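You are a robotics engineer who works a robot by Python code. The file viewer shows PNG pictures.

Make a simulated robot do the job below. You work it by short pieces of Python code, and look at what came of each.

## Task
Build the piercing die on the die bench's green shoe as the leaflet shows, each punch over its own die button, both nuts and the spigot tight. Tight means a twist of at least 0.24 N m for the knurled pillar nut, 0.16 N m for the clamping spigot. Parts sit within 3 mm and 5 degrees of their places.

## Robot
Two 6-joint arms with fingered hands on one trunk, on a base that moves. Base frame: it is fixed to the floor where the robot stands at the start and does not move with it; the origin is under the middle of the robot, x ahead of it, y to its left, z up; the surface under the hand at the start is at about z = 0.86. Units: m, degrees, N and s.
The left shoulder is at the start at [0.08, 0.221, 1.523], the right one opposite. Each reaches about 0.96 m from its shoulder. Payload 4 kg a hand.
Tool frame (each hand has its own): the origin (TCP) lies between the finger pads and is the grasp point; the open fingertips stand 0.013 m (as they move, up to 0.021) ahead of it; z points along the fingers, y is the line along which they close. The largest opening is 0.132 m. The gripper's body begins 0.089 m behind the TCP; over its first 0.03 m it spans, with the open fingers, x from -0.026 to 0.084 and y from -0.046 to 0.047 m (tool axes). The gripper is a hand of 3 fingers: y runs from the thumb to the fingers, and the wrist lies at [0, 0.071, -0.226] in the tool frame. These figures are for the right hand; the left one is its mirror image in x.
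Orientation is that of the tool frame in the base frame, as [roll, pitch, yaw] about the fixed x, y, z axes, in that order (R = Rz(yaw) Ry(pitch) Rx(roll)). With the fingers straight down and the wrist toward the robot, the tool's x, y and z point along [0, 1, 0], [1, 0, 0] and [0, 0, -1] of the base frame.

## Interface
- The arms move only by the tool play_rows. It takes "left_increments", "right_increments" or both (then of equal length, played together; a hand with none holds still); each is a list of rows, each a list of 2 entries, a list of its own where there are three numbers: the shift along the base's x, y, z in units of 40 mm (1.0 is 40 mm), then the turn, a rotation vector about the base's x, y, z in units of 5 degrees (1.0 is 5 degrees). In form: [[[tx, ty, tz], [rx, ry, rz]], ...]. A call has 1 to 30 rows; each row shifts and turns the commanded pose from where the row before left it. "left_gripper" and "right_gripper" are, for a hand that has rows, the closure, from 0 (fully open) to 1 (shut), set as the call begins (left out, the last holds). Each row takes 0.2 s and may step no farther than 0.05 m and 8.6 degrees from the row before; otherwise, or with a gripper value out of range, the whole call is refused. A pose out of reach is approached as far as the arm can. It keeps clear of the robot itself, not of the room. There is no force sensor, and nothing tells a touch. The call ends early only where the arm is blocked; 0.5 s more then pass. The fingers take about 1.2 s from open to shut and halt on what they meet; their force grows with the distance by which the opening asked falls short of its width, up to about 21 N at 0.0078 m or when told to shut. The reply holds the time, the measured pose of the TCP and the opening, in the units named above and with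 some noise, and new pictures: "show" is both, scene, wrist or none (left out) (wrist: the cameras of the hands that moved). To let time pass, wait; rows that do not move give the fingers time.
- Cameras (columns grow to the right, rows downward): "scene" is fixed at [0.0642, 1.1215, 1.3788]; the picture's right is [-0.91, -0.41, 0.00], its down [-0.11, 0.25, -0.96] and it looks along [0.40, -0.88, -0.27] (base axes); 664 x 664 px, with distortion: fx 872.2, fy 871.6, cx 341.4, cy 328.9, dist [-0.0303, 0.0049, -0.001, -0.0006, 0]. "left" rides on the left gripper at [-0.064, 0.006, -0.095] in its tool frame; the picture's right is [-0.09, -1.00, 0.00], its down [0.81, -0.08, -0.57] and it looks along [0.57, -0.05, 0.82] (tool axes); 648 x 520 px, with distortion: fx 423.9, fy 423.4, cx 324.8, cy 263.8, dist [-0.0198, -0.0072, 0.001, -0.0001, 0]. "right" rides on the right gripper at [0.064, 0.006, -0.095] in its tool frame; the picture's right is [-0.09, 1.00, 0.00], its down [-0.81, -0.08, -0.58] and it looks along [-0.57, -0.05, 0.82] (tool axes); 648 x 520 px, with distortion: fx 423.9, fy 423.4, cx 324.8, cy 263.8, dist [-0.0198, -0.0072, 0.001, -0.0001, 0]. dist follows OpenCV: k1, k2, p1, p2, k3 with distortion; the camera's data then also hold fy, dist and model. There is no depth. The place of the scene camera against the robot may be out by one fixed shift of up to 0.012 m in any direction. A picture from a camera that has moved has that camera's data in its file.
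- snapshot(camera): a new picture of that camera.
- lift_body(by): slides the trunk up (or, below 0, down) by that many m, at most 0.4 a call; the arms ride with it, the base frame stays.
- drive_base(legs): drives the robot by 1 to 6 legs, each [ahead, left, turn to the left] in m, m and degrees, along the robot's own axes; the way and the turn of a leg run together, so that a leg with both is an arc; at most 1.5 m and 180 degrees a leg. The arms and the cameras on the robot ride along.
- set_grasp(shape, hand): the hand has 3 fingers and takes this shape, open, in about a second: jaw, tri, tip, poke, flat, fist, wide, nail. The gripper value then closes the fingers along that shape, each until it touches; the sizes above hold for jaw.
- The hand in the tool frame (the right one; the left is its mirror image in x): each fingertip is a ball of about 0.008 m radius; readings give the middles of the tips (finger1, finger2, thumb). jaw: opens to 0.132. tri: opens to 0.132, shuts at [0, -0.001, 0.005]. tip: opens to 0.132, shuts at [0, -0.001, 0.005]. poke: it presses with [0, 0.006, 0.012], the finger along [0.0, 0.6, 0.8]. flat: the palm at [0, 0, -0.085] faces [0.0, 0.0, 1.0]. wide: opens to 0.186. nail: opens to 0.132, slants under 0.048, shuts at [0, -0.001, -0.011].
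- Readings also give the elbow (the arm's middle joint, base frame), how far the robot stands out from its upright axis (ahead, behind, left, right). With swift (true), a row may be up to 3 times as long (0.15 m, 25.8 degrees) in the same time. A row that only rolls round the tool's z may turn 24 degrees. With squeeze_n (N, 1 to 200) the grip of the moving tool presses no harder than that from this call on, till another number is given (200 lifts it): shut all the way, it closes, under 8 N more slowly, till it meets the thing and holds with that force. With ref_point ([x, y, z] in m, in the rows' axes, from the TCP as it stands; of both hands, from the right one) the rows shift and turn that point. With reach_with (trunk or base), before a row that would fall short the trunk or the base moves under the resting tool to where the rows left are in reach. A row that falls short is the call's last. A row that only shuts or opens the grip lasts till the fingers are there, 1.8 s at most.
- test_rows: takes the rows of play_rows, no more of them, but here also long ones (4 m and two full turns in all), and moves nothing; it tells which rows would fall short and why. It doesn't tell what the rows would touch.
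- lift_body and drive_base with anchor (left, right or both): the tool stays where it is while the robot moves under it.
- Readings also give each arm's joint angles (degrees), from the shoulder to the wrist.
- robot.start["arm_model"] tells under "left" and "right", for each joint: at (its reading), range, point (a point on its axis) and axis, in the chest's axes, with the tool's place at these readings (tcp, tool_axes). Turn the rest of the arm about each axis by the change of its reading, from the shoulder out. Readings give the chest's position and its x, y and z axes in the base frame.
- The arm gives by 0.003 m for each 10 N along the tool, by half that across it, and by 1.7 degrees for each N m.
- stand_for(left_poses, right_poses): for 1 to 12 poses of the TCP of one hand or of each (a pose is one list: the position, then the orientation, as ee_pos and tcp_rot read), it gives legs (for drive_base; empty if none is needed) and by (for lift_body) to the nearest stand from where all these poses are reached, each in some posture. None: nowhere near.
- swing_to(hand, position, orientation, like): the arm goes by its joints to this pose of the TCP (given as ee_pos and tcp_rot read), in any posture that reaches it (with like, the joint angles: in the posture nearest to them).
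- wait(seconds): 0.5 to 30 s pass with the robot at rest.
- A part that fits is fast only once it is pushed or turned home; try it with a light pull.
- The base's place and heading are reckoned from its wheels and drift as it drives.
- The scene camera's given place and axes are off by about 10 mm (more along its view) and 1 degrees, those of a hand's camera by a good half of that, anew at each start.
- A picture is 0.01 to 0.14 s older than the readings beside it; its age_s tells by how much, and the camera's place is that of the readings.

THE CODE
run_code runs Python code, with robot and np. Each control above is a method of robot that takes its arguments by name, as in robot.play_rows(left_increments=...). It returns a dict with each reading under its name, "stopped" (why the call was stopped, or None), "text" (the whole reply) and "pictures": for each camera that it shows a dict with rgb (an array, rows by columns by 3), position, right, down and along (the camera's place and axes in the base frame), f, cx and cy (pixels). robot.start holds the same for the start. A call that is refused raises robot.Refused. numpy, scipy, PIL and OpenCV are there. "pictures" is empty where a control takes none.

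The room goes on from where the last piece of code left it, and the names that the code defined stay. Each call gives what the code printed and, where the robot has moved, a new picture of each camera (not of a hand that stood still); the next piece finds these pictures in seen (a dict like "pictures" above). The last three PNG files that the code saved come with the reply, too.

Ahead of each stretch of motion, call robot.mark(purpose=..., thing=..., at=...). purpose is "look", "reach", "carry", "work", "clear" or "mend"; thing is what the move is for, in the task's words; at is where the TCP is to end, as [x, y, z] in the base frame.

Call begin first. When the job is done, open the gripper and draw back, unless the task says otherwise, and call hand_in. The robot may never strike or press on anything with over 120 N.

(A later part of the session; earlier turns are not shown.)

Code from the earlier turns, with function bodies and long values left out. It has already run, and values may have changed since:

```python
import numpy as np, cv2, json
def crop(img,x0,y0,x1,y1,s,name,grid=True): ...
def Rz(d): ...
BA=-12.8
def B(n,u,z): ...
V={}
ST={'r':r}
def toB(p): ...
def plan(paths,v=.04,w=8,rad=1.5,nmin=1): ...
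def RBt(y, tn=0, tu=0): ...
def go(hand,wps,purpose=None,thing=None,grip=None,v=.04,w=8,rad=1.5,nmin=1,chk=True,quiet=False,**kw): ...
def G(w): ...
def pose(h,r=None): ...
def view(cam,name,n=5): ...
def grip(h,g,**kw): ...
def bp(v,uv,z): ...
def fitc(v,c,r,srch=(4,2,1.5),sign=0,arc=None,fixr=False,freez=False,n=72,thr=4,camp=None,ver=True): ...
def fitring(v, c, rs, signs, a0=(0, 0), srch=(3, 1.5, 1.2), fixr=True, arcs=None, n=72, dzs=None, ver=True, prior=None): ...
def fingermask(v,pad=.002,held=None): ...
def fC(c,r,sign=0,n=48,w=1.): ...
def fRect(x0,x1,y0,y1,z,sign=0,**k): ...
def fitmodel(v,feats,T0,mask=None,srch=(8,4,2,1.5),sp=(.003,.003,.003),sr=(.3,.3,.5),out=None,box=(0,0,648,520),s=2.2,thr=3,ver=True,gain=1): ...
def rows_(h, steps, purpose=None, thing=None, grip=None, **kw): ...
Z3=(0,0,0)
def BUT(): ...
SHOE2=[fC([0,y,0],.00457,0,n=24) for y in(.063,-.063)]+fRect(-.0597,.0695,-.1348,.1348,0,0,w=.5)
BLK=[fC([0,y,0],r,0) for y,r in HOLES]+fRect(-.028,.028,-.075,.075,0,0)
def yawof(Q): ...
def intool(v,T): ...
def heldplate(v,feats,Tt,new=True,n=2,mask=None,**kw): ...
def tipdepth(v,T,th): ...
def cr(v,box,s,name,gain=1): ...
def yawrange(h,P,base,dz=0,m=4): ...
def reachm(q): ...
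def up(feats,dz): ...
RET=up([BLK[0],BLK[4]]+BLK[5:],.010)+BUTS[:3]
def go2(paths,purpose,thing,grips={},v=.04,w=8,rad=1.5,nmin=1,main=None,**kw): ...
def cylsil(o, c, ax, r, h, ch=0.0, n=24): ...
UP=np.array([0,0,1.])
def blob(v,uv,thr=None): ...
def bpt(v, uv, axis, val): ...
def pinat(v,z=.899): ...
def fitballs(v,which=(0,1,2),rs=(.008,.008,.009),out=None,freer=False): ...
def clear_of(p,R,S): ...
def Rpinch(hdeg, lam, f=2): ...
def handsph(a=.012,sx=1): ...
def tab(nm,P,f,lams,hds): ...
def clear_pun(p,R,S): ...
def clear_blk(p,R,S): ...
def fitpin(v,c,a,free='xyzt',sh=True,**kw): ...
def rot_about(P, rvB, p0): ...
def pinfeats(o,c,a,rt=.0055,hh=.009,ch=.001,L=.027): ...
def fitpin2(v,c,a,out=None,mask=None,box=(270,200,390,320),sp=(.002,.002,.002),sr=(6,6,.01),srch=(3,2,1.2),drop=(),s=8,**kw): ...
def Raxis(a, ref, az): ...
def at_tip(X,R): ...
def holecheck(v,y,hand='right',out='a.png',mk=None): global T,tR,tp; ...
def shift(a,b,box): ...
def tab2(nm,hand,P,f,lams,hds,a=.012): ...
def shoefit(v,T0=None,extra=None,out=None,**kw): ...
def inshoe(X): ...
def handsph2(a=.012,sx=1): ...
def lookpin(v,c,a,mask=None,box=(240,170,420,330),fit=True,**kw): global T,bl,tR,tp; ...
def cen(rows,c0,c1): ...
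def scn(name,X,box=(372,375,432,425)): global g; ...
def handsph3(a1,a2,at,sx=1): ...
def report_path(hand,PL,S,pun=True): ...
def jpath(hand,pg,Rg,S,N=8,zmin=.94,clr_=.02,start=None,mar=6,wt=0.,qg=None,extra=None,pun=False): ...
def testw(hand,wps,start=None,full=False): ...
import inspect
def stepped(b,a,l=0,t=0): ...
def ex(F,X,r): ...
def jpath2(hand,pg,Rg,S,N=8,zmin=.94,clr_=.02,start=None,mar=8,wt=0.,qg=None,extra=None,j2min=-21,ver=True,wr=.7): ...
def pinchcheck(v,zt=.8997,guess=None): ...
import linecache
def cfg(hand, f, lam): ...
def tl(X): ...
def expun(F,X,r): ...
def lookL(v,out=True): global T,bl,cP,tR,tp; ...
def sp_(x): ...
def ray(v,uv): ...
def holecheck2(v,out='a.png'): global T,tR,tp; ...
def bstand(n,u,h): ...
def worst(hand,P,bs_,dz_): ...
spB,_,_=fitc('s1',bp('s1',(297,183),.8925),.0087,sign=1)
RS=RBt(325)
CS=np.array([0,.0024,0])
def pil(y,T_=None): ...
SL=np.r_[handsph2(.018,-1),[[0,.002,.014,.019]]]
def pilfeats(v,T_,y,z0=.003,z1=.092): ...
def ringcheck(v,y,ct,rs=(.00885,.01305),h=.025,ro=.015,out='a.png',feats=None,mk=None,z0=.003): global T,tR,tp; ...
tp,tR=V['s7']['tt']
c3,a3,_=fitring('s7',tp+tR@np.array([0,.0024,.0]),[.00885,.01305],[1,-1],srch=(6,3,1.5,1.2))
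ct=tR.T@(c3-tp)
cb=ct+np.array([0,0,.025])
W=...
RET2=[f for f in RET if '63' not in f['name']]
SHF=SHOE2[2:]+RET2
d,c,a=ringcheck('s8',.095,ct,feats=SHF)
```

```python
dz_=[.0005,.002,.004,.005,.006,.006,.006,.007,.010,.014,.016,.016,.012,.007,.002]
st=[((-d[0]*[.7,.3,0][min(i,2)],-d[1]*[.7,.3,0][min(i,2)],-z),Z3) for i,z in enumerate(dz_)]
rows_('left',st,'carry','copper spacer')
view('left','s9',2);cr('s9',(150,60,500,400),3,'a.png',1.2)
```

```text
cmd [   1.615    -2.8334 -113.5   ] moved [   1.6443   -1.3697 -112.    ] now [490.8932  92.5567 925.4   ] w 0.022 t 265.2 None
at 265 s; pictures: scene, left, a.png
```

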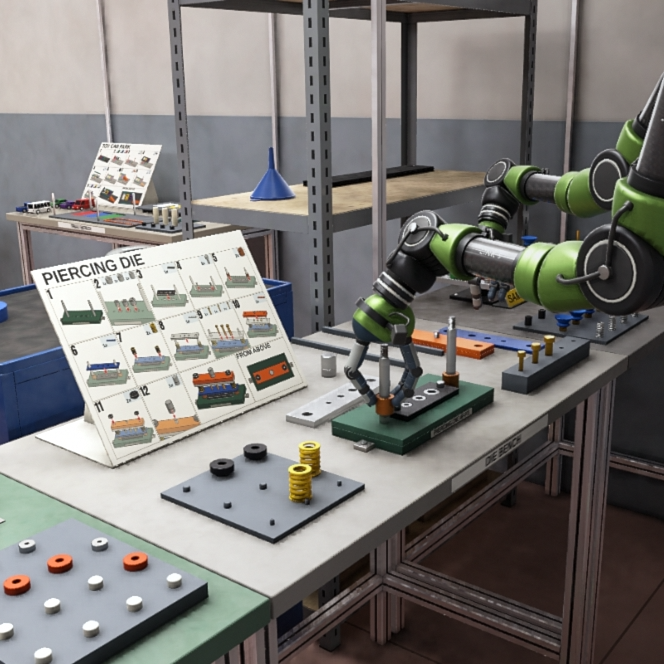

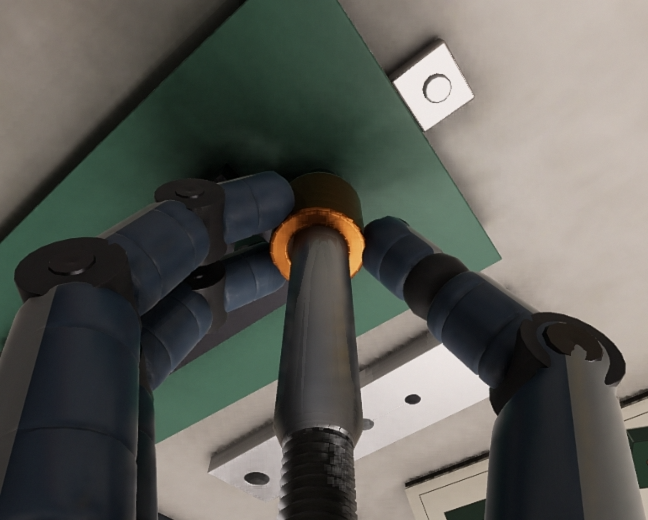

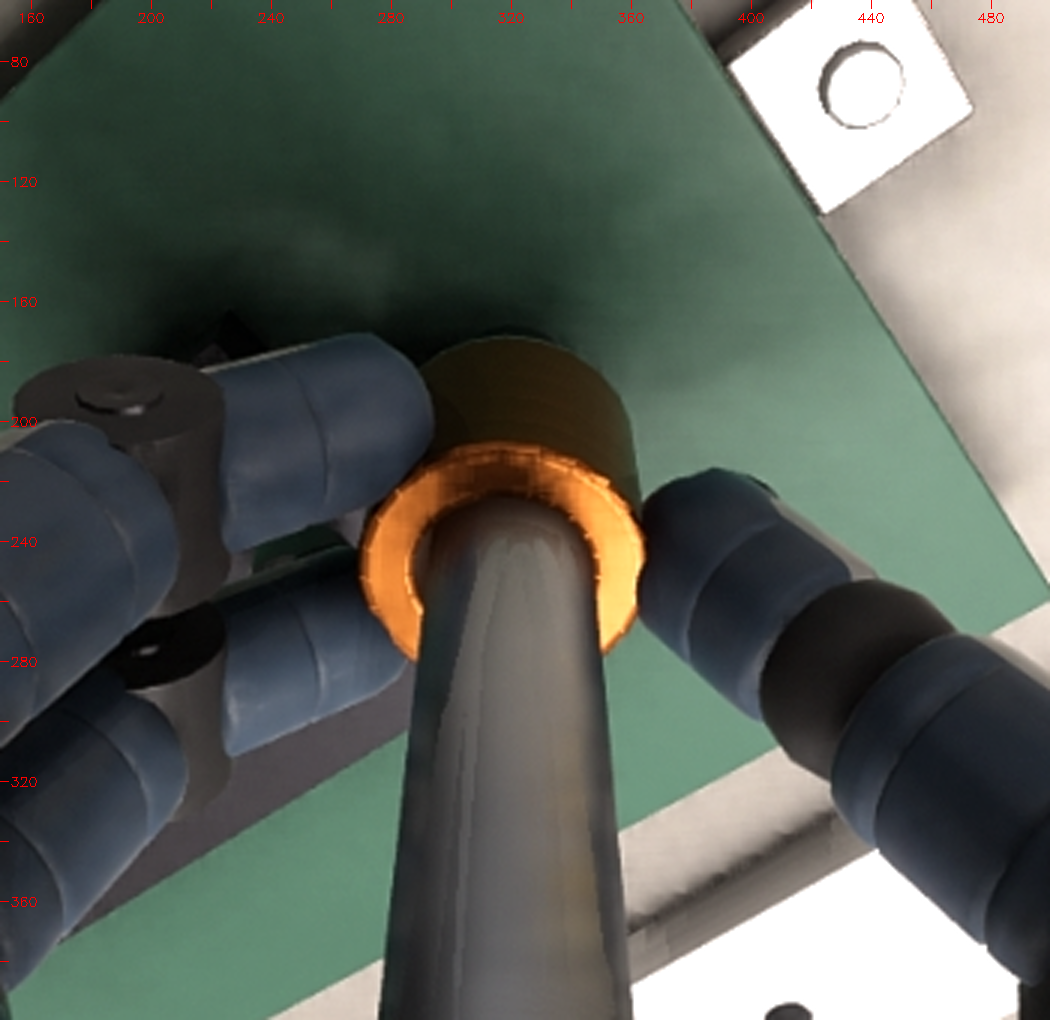

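```python
ZB=.8657
hs=[]
for uv,r_ in(((343,320),.0087),((333,231),.0048),((325,161),.0062),((315.5,74),.0078)):
    c,rr,_=fitc('r1',bp('r1',uv,ZB),r_,srch=(5,3,1.5));hs.append((c,rr))
ey=hs[0][0]-hs[3][0];print(np.linalg.norm(ey),np.linalg.norm(hs[0][0]-hs[2][0]));ey/=np.linalg.norm(ey)
BT=(hs[2][0],np.c_[np.cross(ey,UP),ey,UP]);print(toB(BT[0]),yawof(BT[1]))
for uv in((299.5,349),(393.5,343.5)): print(BT[1].T@(bp('r1',uv,ZB)-BT[0])*1000)
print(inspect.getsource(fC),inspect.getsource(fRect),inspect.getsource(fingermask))
sg2,_,_=fitc('bk1L',bp('bk1L',(270,385),.9074),.0145,sign=-1,srch=(5,3,1.5));sg1b,_,_=fitc('bk1L',bp('bk1L',(329,314),.9074),.0145,sign=-1,srch=(5,3,1.5))
```

```text
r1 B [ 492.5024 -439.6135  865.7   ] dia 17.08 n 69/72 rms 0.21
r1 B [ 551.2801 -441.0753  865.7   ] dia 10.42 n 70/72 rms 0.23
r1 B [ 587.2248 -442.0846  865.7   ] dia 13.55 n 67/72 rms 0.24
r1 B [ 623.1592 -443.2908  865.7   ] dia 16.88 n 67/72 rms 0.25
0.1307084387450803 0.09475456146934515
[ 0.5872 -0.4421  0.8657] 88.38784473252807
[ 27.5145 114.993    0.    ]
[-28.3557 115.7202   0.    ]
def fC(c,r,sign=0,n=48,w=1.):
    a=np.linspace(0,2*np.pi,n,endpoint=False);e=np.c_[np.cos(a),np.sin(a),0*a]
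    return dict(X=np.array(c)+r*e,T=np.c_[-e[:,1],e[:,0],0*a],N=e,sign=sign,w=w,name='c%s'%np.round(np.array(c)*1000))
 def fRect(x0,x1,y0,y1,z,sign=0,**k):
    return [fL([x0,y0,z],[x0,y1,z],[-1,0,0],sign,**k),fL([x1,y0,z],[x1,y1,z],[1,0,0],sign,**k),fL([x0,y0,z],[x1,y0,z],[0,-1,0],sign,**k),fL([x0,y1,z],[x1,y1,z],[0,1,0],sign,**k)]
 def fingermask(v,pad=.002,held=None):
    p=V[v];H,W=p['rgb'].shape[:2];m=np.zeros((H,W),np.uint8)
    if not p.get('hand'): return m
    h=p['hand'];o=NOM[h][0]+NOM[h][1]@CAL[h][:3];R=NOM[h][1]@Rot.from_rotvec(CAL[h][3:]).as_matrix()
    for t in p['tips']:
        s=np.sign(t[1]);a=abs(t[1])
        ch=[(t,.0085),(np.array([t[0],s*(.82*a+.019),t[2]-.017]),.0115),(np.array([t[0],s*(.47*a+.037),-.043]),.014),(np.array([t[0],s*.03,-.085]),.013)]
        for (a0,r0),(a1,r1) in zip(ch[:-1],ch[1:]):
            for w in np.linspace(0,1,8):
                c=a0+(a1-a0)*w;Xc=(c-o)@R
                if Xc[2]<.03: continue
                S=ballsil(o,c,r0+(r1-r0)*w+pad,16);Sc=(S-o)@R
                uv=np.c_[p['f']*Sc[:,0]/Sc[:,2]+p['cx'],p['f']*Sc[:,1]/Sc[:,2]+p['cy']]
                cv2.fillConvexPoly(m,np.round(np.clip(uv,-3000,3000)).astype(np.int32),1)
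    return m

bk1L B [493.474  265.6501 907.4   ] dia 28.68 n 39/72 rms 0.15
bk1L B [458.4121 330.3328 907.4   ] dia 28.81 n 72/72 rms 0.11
at 265 s; pictures: none, as the robot has not moved
```

```python
BLUE=[fC([0,y,0],r,0) for y,r in((.095,.00855),(.036,.0052),(0,.00678),(-.036,.00843),(-.095,.00855))]+fRect(-.028,.028,-.115,.115,0,0)
p0,R0=pose('left');robot.mark(purpose='clear',thing='copper spacer',at=[float(x) for x in p0+UP*.115])
rows_('left',[((0,0,-.002),Z3),(Z3,Z3)],grip=G(.038))
p0,R0=pose('left');sg2=B(.4977,.2647,.9074);tg=sg2-RS@CS
WL=[(np.r_[p0[:2],1.046],R0),(tg+B(-.003,-.04,.09),RBt(322)),(tg+UP*.022,RS)]
Rb=RBt(yawof(BT[1])-90);WR=[(BT[0]+UP*.019,Rb)]
PL=plan({'left':WL,'right':WR},.04,8,.7);report_path('left',PL,handsph2(.026,-1),False)
go2({'left':WL,'right':WR},'reach','blue stripper plate',v=.04,rad=.7,main='right')
view('right','r2',3);BT=fitmodel('r2',BLUE,BT,fingermask('r2'),sr=(.3,.3,1),out='a.png');Tt=intool('r2',BT);print(Tt[0]*1000,Tt[1]);tipdepth('r2',BT,.006)
view('scene','S49',6);cr('S49',(320,320,500,460),6,'b.png',1.3)
```

```text
cmd [ 0.  0. -2.] moved [ 1.7108 -1.6623 -2.4   ] now [492.604   90.8945 923.    ] w 0.0347 t 266.2 None
left 10 margins [39, 37, 32, 26, 24, 27, 30, 34, 39, 44, 45] end [  -8.    6.    0.   88.  -32.  -70. -124.]
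right 10 margins [7, 7, 9, 10, 11, 12, 13, 14, 16, 17, 17] end [ 41.  26.   0.  51.  35. -98.  61.]
pil [2, 9, 9, 11, 20, 14, 39, 68, 86, 102, 109]
zmin [0.908, 0.927, 0.964, 1.005, 1.025, 1.014, 1.0, 0.985, 0.956, 0.928, 0.916]
max joint step [5. 1. 0. 6. 1. 5. 4.] j6 [-76. -78. -83. -89. -91. -88. -85. -81. -76. -71. -70.]
left B [0.4998 0.2664 0.9297] byaw 325.14 z [ 0.002  -0.0005 -1.    ] w 0.0373 [-7.6, 6.0, 0.0, 87.5, -32.3, -68.8, -123.7]
right B [ 0.587  -0.4409  0.8851] byaw 358.65 z [ 0.0046  0.0049 -1.    ] w 0.0624 [41.2, 26.2, 0.0, 51.4, 35.3, -97.5, 60.1]
t 268.9 stopped None base [-0.0115, -0.0526, -1.0] chest z 1.5433
  err mm [ 0.7412 -0.2636  0.3285] deg [-0.0524 -0.1069  0.1399]
  err mm [-0.2208  1.2032  0.4453] deg [ 0.2145 -0.3196  0.2582]
r2 shift mm [ 1.1046 -0.0592  1.1754] rot deg [-0.0131  0.2296  0.0078]
    [('c[ 0. 95.  0.]', 48, 48, -0.03), ('c[ 0. 36.  0.]', 48, 48, -0.04), ('c[0 0 0]', 47, 48, -0.06), ('c[  0. -36.   0.]', 44, 48, -0.16), ('l[-28.   0.   0.]', 29, 34, 0.25), ('l[28.  0.  0.]', 32, 36, 0.3), ('l[  0. 115.   0.]', 11, 11, -0.05)]
[ 0.2314  0.1848 18.2705] [[ 0.0043 -1.      0.0043]
 [-0.9999 -0.0044 -0.009 ]
 [ 0.009  -0.0042 -1.    ]]
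tips in part frame (z over bench) [[-38.6, -11.7, 19.2], [-39.1, 12.2, 19.1], [40.3, 0.5, 19.2]]
at 269 s; pictures: scene, right, left, a.png, b.png
```

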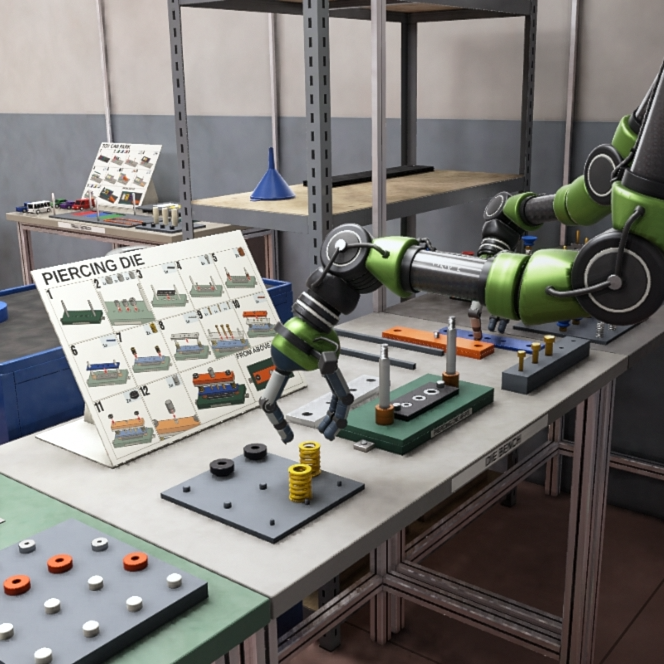

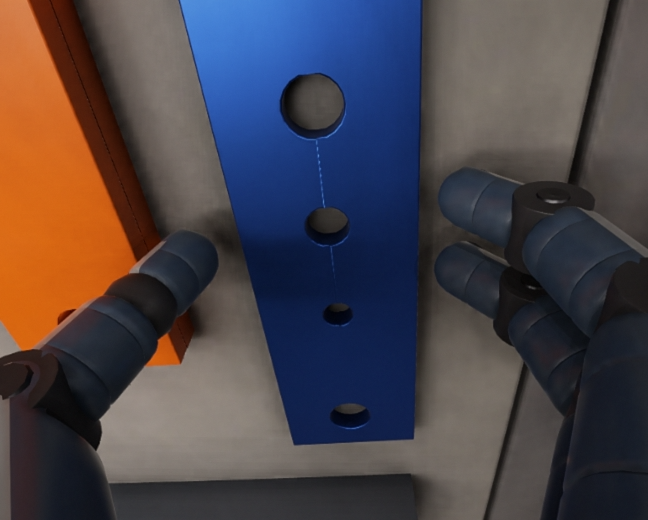

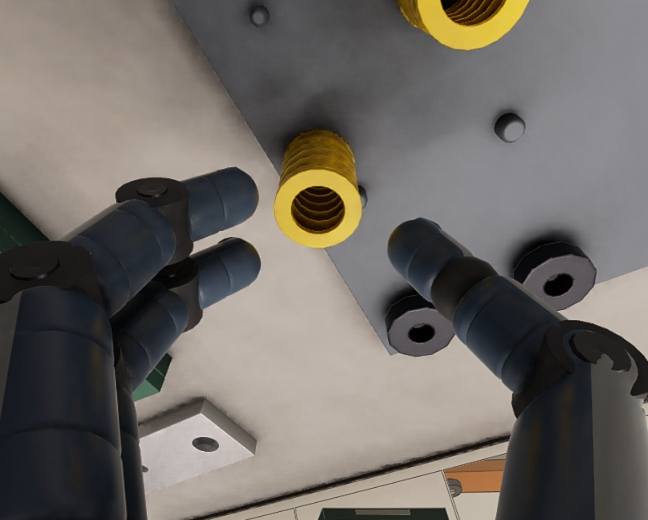

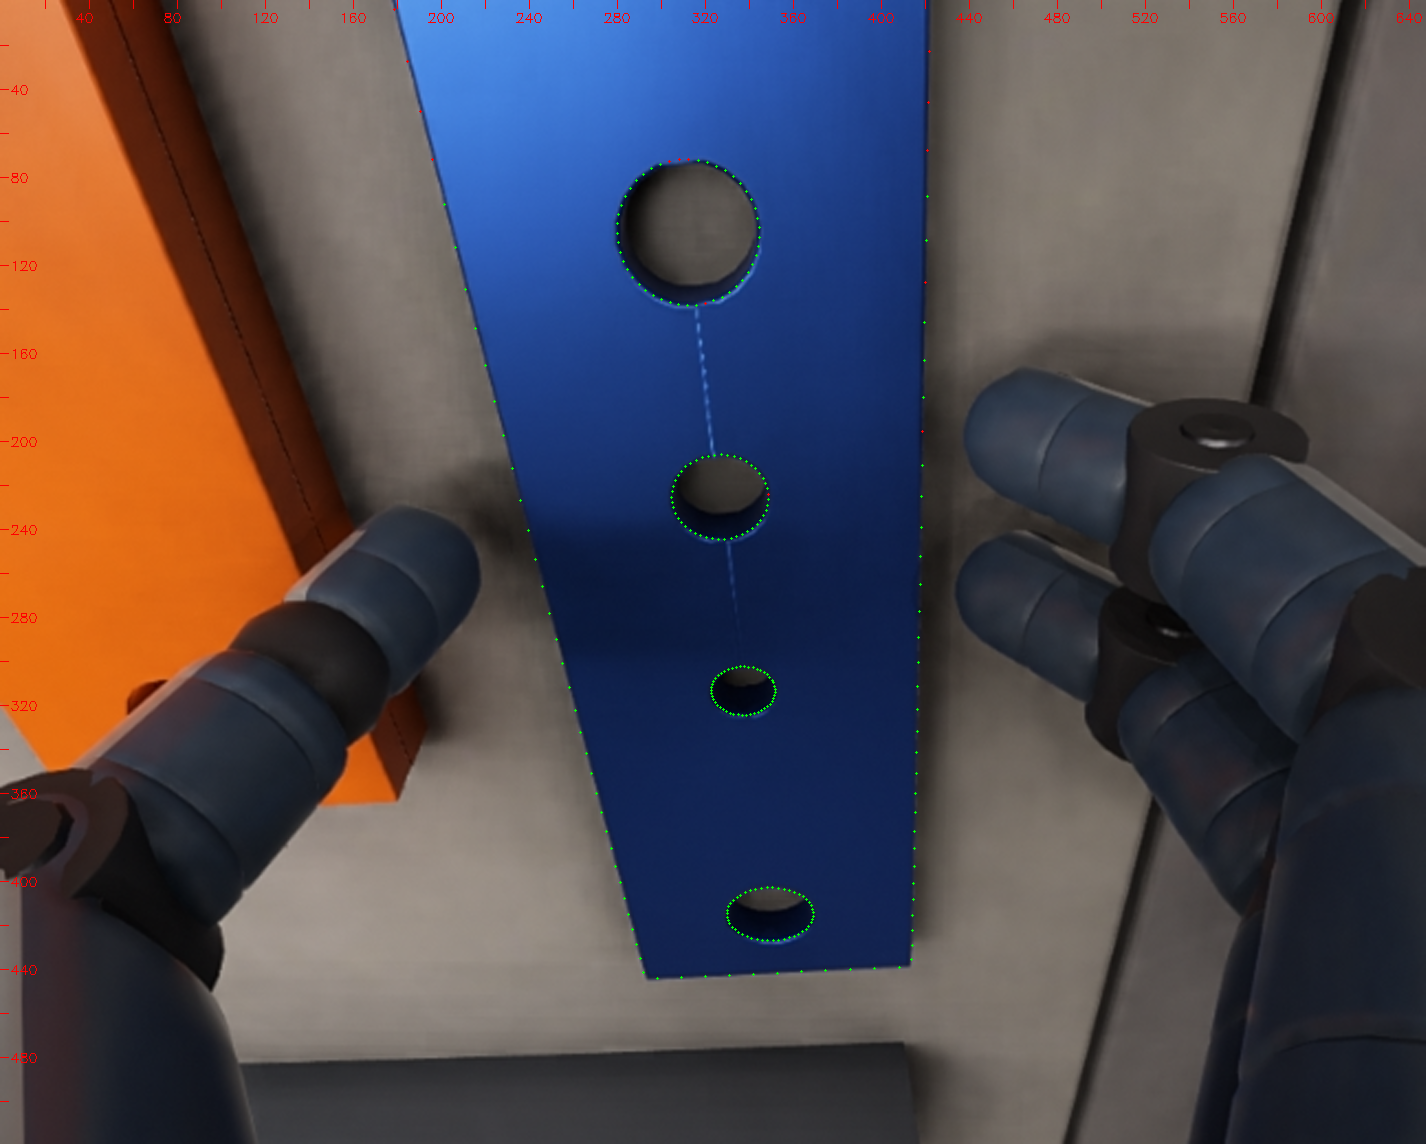

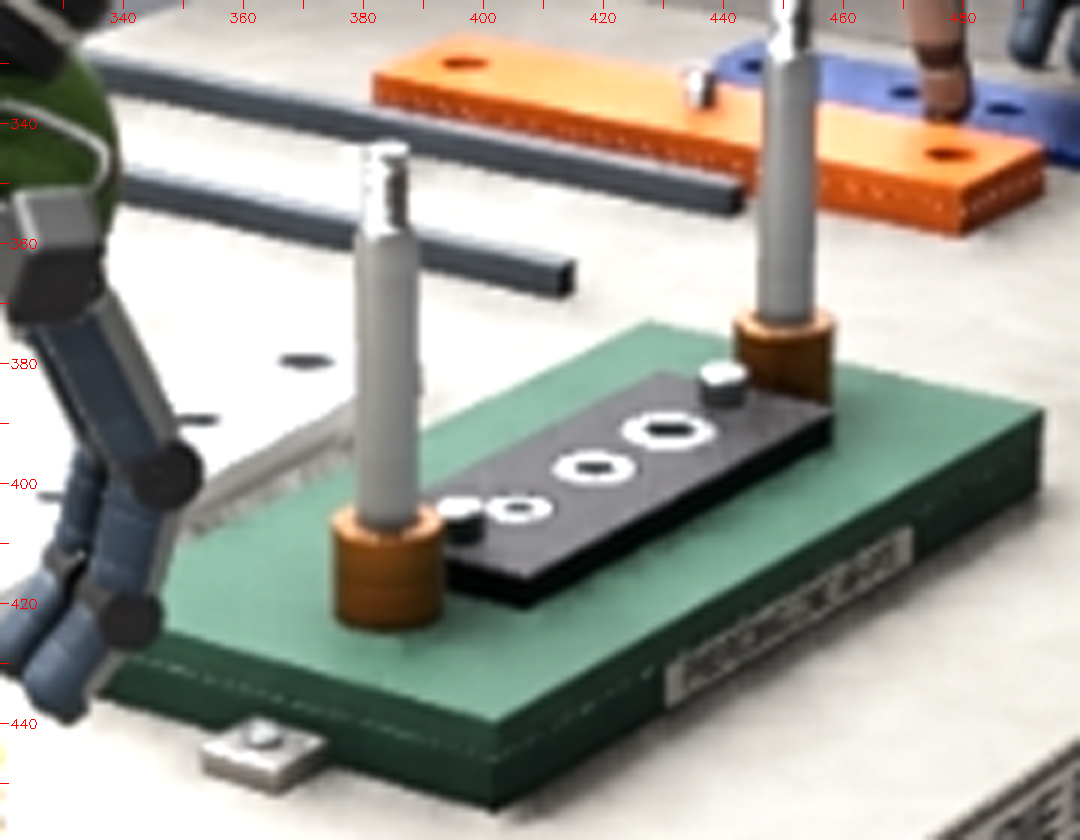

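```python
for uv,z in(((181,363),.8777),((140,262),.8777),((42,0),.8777),((194,332),.8597)):
    X=bp('r2',uv,z);print(toB(X),BT[1].T@(X-BT[0])*1000)
for v in('K4','K5','K12','K13','K14','K15','K16','K17','K18','K19'):
    if v in V: print(v,np.round(toB(V[v]['tt'][0])*1000,1),np.round(V[v]['tips']*1000,1).tolist())
im=np.vstack([V[v]['rgb'][150:330,150:500] for v in('K13','K16','K18')]);crop(np.clip(im*2.,0,255).astype(np.uint8),0,0,350,540,3,'a.png')
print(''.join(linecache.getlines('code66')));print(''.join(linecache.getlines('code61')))
```

```text
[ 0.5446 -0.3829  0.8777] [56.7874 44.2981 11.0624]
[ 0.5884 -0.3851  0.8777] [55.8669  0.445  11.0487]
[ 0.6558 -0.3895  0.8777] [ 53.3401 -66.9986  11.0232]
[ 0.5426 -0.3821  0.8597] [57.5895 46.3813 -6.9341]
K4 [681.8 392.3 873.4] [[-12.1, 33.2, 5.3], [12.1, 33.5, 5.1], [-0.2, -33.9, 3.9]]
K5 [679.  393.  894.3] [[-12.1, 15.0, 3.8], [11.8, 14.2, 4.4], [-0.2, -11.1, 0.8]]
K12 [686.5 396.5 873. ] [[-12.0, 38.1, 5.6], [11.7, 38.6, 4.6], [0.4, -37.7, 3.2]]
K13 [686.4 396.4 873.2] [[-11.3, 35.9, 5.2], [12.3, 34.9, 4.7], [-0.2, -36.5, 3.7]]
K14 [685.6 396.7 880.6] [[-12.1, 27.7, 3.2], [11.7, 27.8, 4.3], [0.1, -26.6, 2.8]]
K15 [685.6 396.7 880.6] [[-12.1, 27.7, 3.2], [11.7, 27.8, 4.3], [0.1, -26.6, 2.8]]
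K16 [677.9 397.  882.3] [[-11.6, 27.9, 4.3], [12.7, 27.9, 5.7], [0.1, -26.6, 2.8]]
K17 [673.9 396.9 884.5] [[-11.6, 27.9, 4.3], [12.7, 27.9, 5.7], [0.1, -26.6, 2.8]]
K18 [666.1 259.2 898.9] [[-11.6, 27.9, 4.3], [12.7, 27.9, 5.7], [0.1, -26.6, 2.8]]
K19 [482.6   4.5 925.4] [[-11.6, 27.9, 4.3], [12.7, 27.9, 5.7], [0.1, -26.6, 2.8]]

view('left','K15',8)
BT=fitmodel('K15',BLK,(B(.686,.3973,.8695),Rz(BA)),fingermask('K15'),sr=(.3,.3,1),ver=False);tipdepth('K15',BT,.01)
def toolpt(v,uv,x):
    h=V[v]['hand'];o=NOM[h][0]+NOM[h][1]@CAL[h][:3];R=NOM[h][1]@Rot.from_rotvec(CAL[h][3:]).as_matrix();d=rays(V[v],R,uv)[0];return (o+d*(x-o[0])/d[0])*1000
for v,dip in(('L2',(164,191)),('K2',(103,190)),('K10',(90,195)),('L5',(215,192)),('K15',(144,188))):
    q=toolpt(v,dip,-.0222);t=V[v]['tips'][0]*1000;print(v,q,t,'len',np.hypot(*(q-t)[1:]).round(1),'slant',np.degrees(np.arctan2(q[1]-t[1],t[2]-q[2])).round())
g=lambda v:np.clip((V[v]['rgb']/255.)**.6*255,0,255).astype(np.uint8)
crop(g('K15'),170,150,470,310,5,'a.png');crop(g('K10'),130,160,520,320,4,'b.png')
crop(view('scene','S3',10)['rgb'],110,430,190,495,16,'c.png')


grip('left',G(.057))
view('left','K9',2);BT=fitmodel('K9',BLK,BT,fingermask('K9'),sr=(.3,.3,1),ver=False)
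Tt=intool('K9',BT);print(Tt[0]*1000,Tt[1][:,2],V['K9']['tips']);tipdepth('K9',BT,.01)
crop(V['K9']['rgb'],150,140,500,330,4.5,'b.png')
at 269 s; pictures: a.png
```

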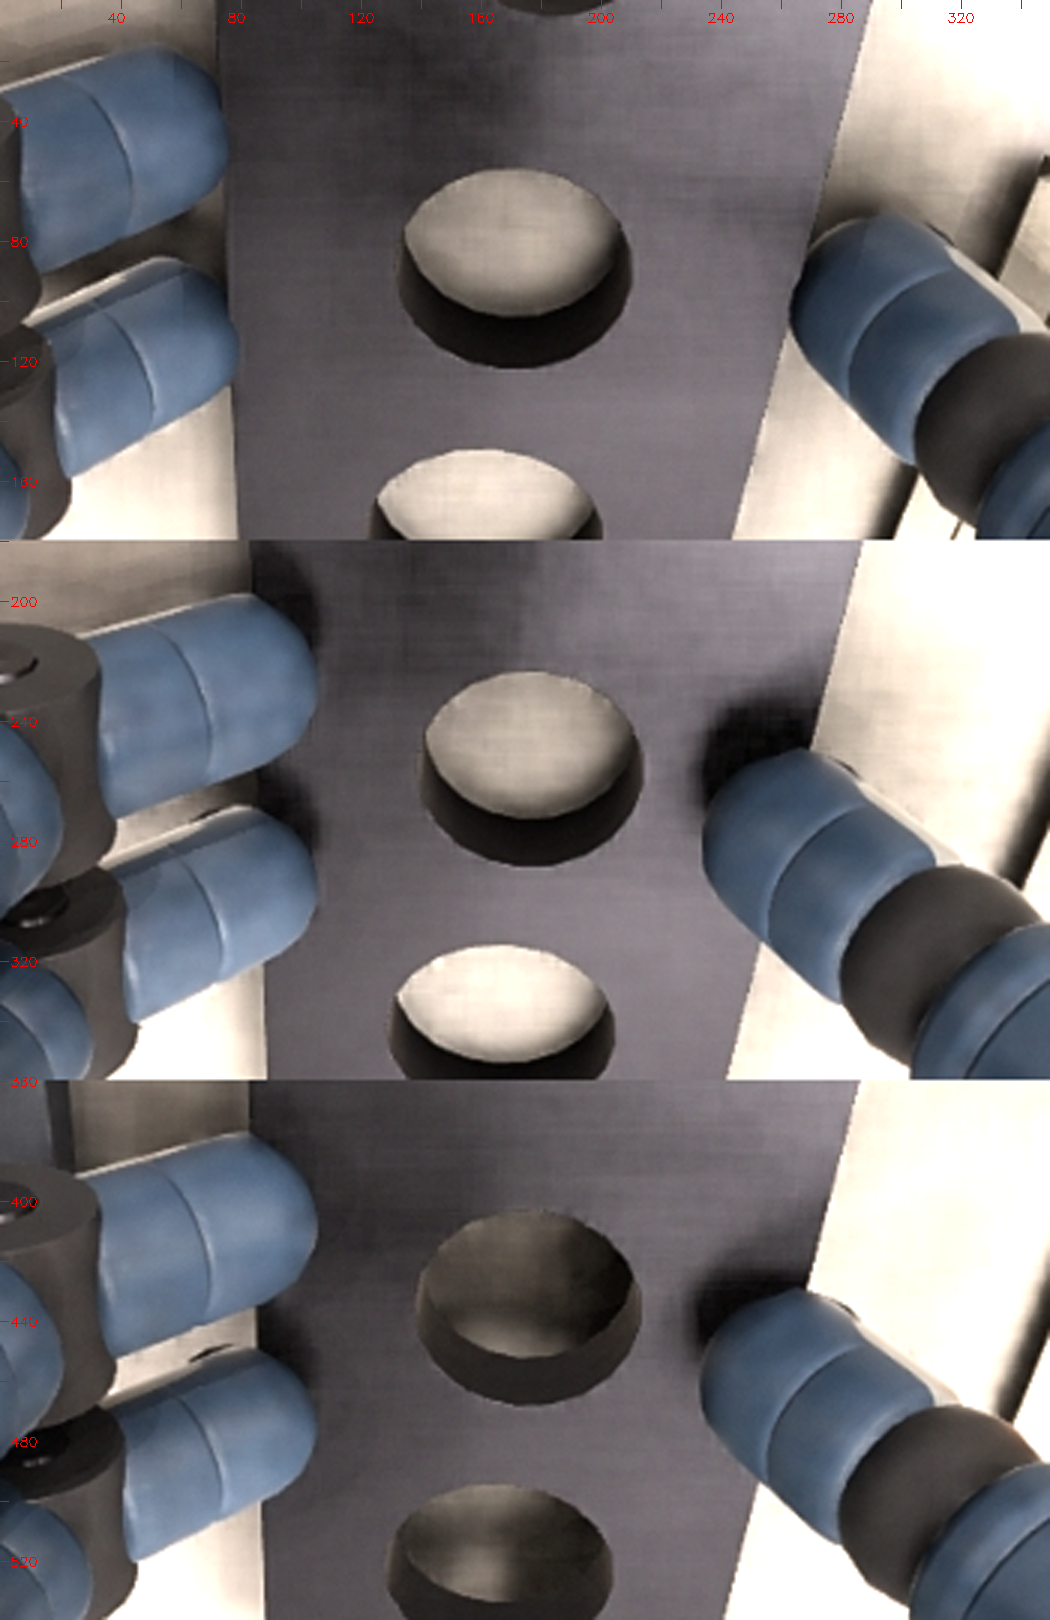

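```python
rows_('right',[((0,0,-.0015),(-.15,.12,0)),((.0002,-.0002,-.003),(-.15,.12,-.2)),((0,0,-.0025),Z3),((0,0,-.0013),Z3)],'reach','blue stripper plate',grip=G(.056))
BT,Tt=heldplate('r3',BLUE,(Tt[0]-[0,0,.008],Tt[1]),hand='right',ver=False);tipdepth('r3',BT,.006)
if .0085<Tt[0][2]<.0112:
    grip('right',1,squeeze_n=200)
    BT,Tt=heldplate('r4',BLUE,Tt,hand='right',ver=False);tipdepth('r4',BT,.006)
    cr('r4',(150,140,520,330),4,'a.png',1.8)
```

```text
cmd [ 0.2 -0.2 -8.3] moved [-0.1153 -0.8466 -9.8   ] now [ 586.1948 -442.0137  875.6   ] w 0.0552 t 270.0 None
in tool [ 0.7045 -0.2256  9.7369] normal tool [-0.0773 -0.3485] lean B [0.0026 0.8043] B [ 586.2264 -442.4703  867.2766] yaw 88.43
tips in part frame (z over bench) [[-35.5, -11.3, 10.9], [-35.7, 12.7, 10.2], [37.1, 0.9, 12.7]]
w 0.0469 [[0.0126, 0.0305, 0.0055], [-0.0119, 0.0305, 0.0058], [-0.0004, -0.0306, 0.0028]] None 271.1
in tool [ 0.5219 -0.4867 10.9661] normal tool [ 0.0256 -0.3298] lean B [0.0012 0.7051] B [ 587.512  -441.4198  866.4421] yaw 88.48
tips in part frame (z over bench) [[-31.1, -11.9, 11.3], [-31.0, 12.6, 11.0], [30.1, 0.8, 14.3]]
at 271 s; pictures: scene, right, a.png
```

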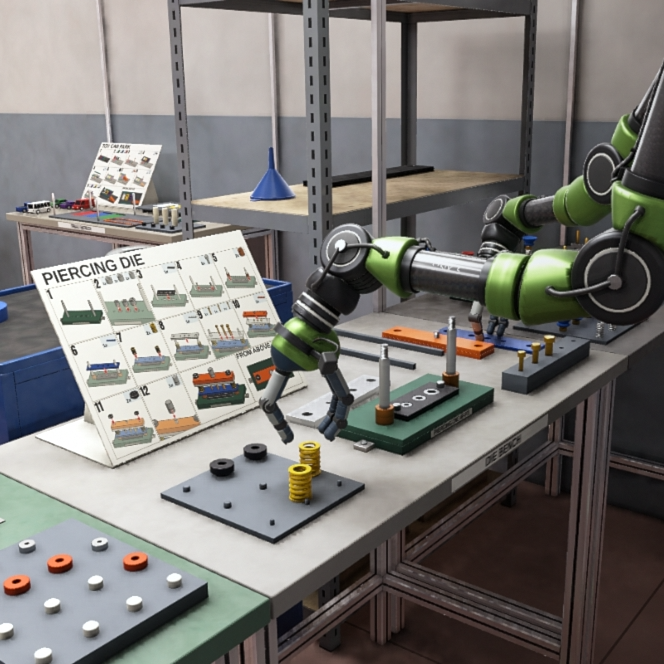

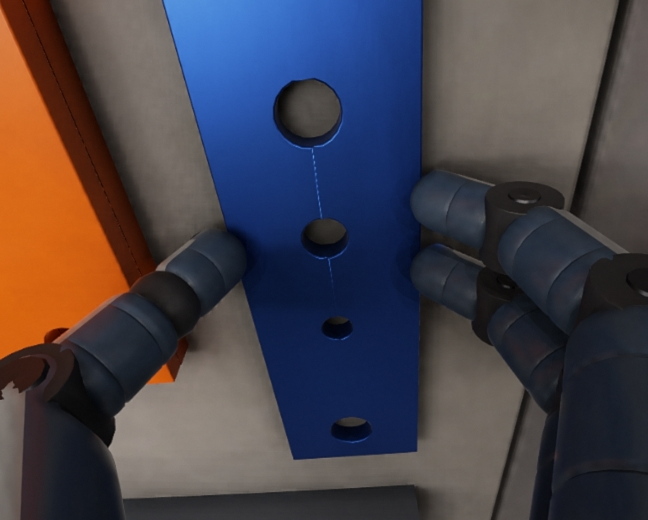

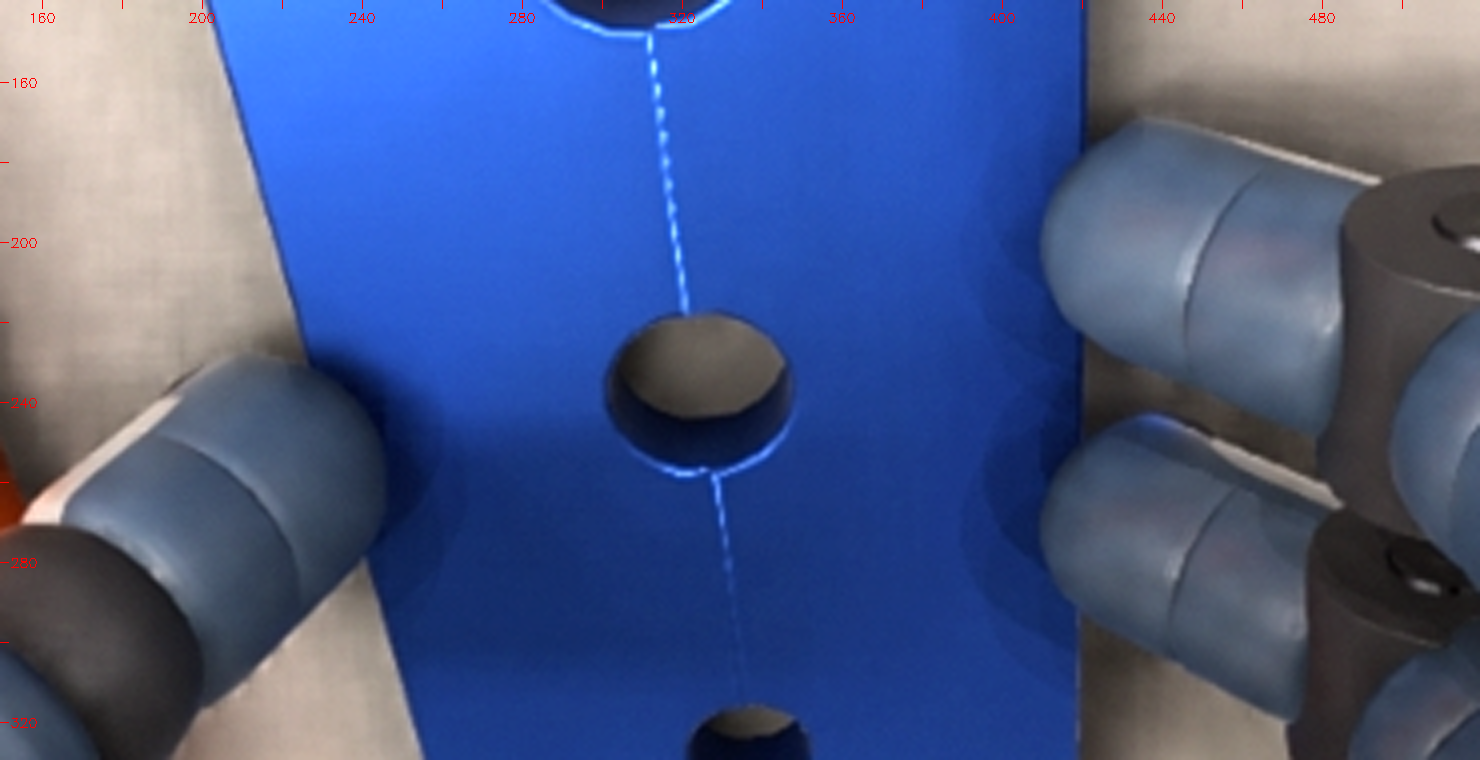

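```python
rows_('right',[((0,0,.001),Z3),((0,0,.001),Z3),((0,0,.001),Z3),(Z3,Z3),(Z3,Z3)],'carry','blue stripper plate')
BT,Tt=heldplate('r5',BLUE,Tt,hand='right',ver=False);tipdepth('r5',BT,.006)
cr('r5',(150,140,520,330),4,'a.png',1.8)
```

```text
cmd [0. 0. 3.] moved [1.024  1.3607 1.3   ] now [ 587.9855 -442.2222  879.2   ] w 0.0397 t 272.8 None
in tool [-0.0852 -0.2951 13.1299] normal tool [-0.0012 -0.1017] lean B [0.0561 0.8602] B [ 587.7341 -440.8728  867.9301] yaw 88.44
tips in part frame (z over bench) [[-28.2, -12.0, 14.4], [-29.3, 12.0, 14.1], [25.6, -0.4, 16.4]]
at 273 s; pictures: scene, right, a.png
```

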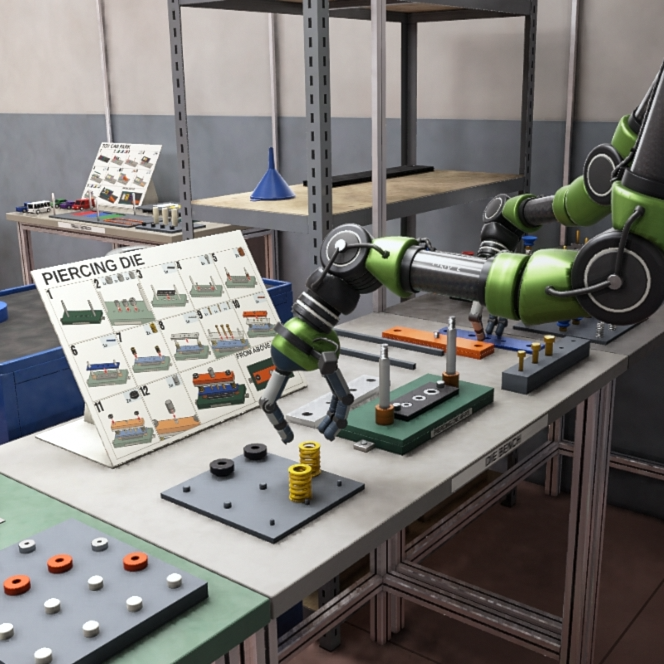

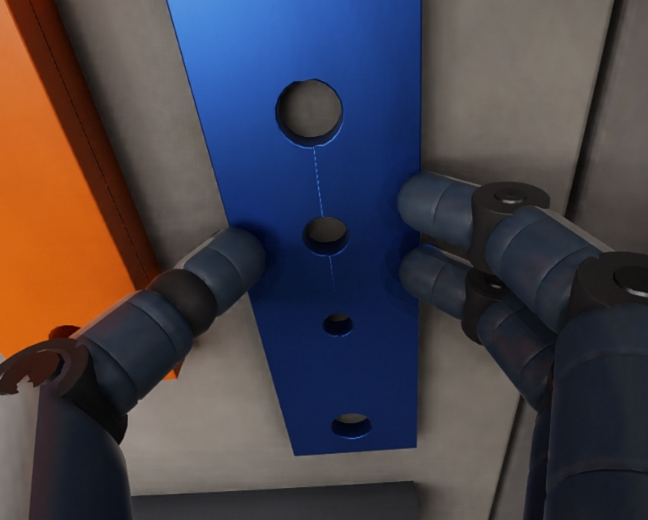

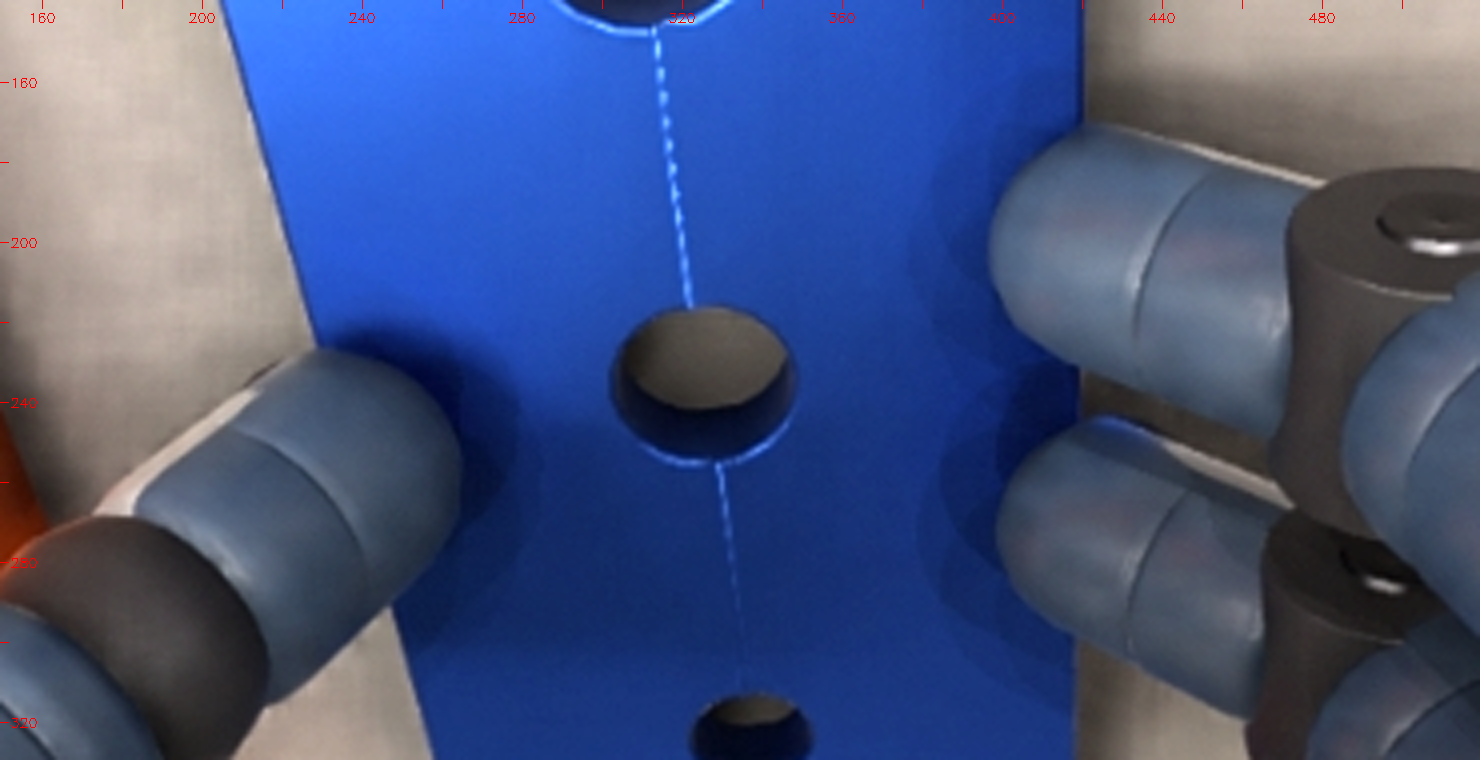

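```python
def gripgeo(v,T_):
    tp,tR=V[v]['tt'];bl=fitballs(v)
    print(v,'balls in plate frame',[np.round(T_[1].T@(tp+tR@b-T_[0])*1000,1).tolist() for b in bl])
gripgeo('r5',BT)
for v in('r3','r4'):
    Tv=fitmodel(v,BLUE,BT,fingermask(v),sr=(1,1,1),ver=False);gripgeo(v,Tv)
tp,tR=V['K18']['tt'];Tk=fitmodel('K18',BLK,(tp+tR@np.array([0,0,.0115]),Rz(BA-.6)),fingermask('K18'),sr=(3,3,2),srch=(12,6,3,1.5),out='a.png');print(intool('K18',Tk)[0]*1000);gripgeo('K18',Tk)
view('scene','S50',16);cr('S50',(450,305,530,355),16,'b.png',1.4)
```

```text
ball 0 [12.  28.3  5.4] r 8.0
ball 1 [-12.   28.6   6.5] r 8.0
ball 2 [  0.  -26.6   4.5] r 9.0
r5 balls in plate frame [[-28.7, -12.0, 7.6], [-28.8, 12.0, 6.6], [26.3, -0.2, 8.6]]
ball 0 [12.  35.2  5.8] r 8.0
ball 1 [-12.   36.    6.8] r 8.0
ball 2 [  0.  -37.3   5.8] r 9.0
r3 balls in plate frame [[-35.5, -11.1, 3.7], [-36.1, 12.9, 2.7], [37.1, 0.5, 4.2]]
ball 0 [12.  31.8  5.5] r 8.0
ball 1 [-12.   31.8   6.3] r 8.0
ball 2 [  0.  -32.3   5. ] r 9.0
r4 balls in plate frame [[-32.4, -11.3, 5.3], [-32.3, 12.7, 4.5], [31.8, 0.4, 6.2]]
K18 shift mm [ 1.0439  1.1126 -0.1265] rot deg [-0.1717  0.0131 -0.1233]
    [('c[ 0. 63.  0.]', 12, 12, 0.01), ('c[ 0. 36.  0.]', 48, 48, -0.05), ('c[0 0 0]', 43, 48, 0.14), ('c[  0. -36.   0.]', 42, 48, 0.21), ('c[  0. -63.   0.]', 48, 48, 0.33), ('l[-28.   0.   0.]', 14, 15, -0.03), ('l[28.  0.  0.]', 22, 22, 0.14), ('l[  0. -75.   0.]', 11, 11, -0.09)]
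[-1.117  -1.0415 11.606 ]
ball 0 [-12.   27.9   4.7] r 8.0
ball 1 [12.  28.   5.8] r 8.0
ball 2 [  0.  -27.3   3.5] r 9.0
K18 balls in plate frame [[-28.8, 10.9, 7.3], [-29.0, -13.1, 6.2], [26.4, -1.1, 7.7]]
at 273 s; pictures: a.png, b.png
```

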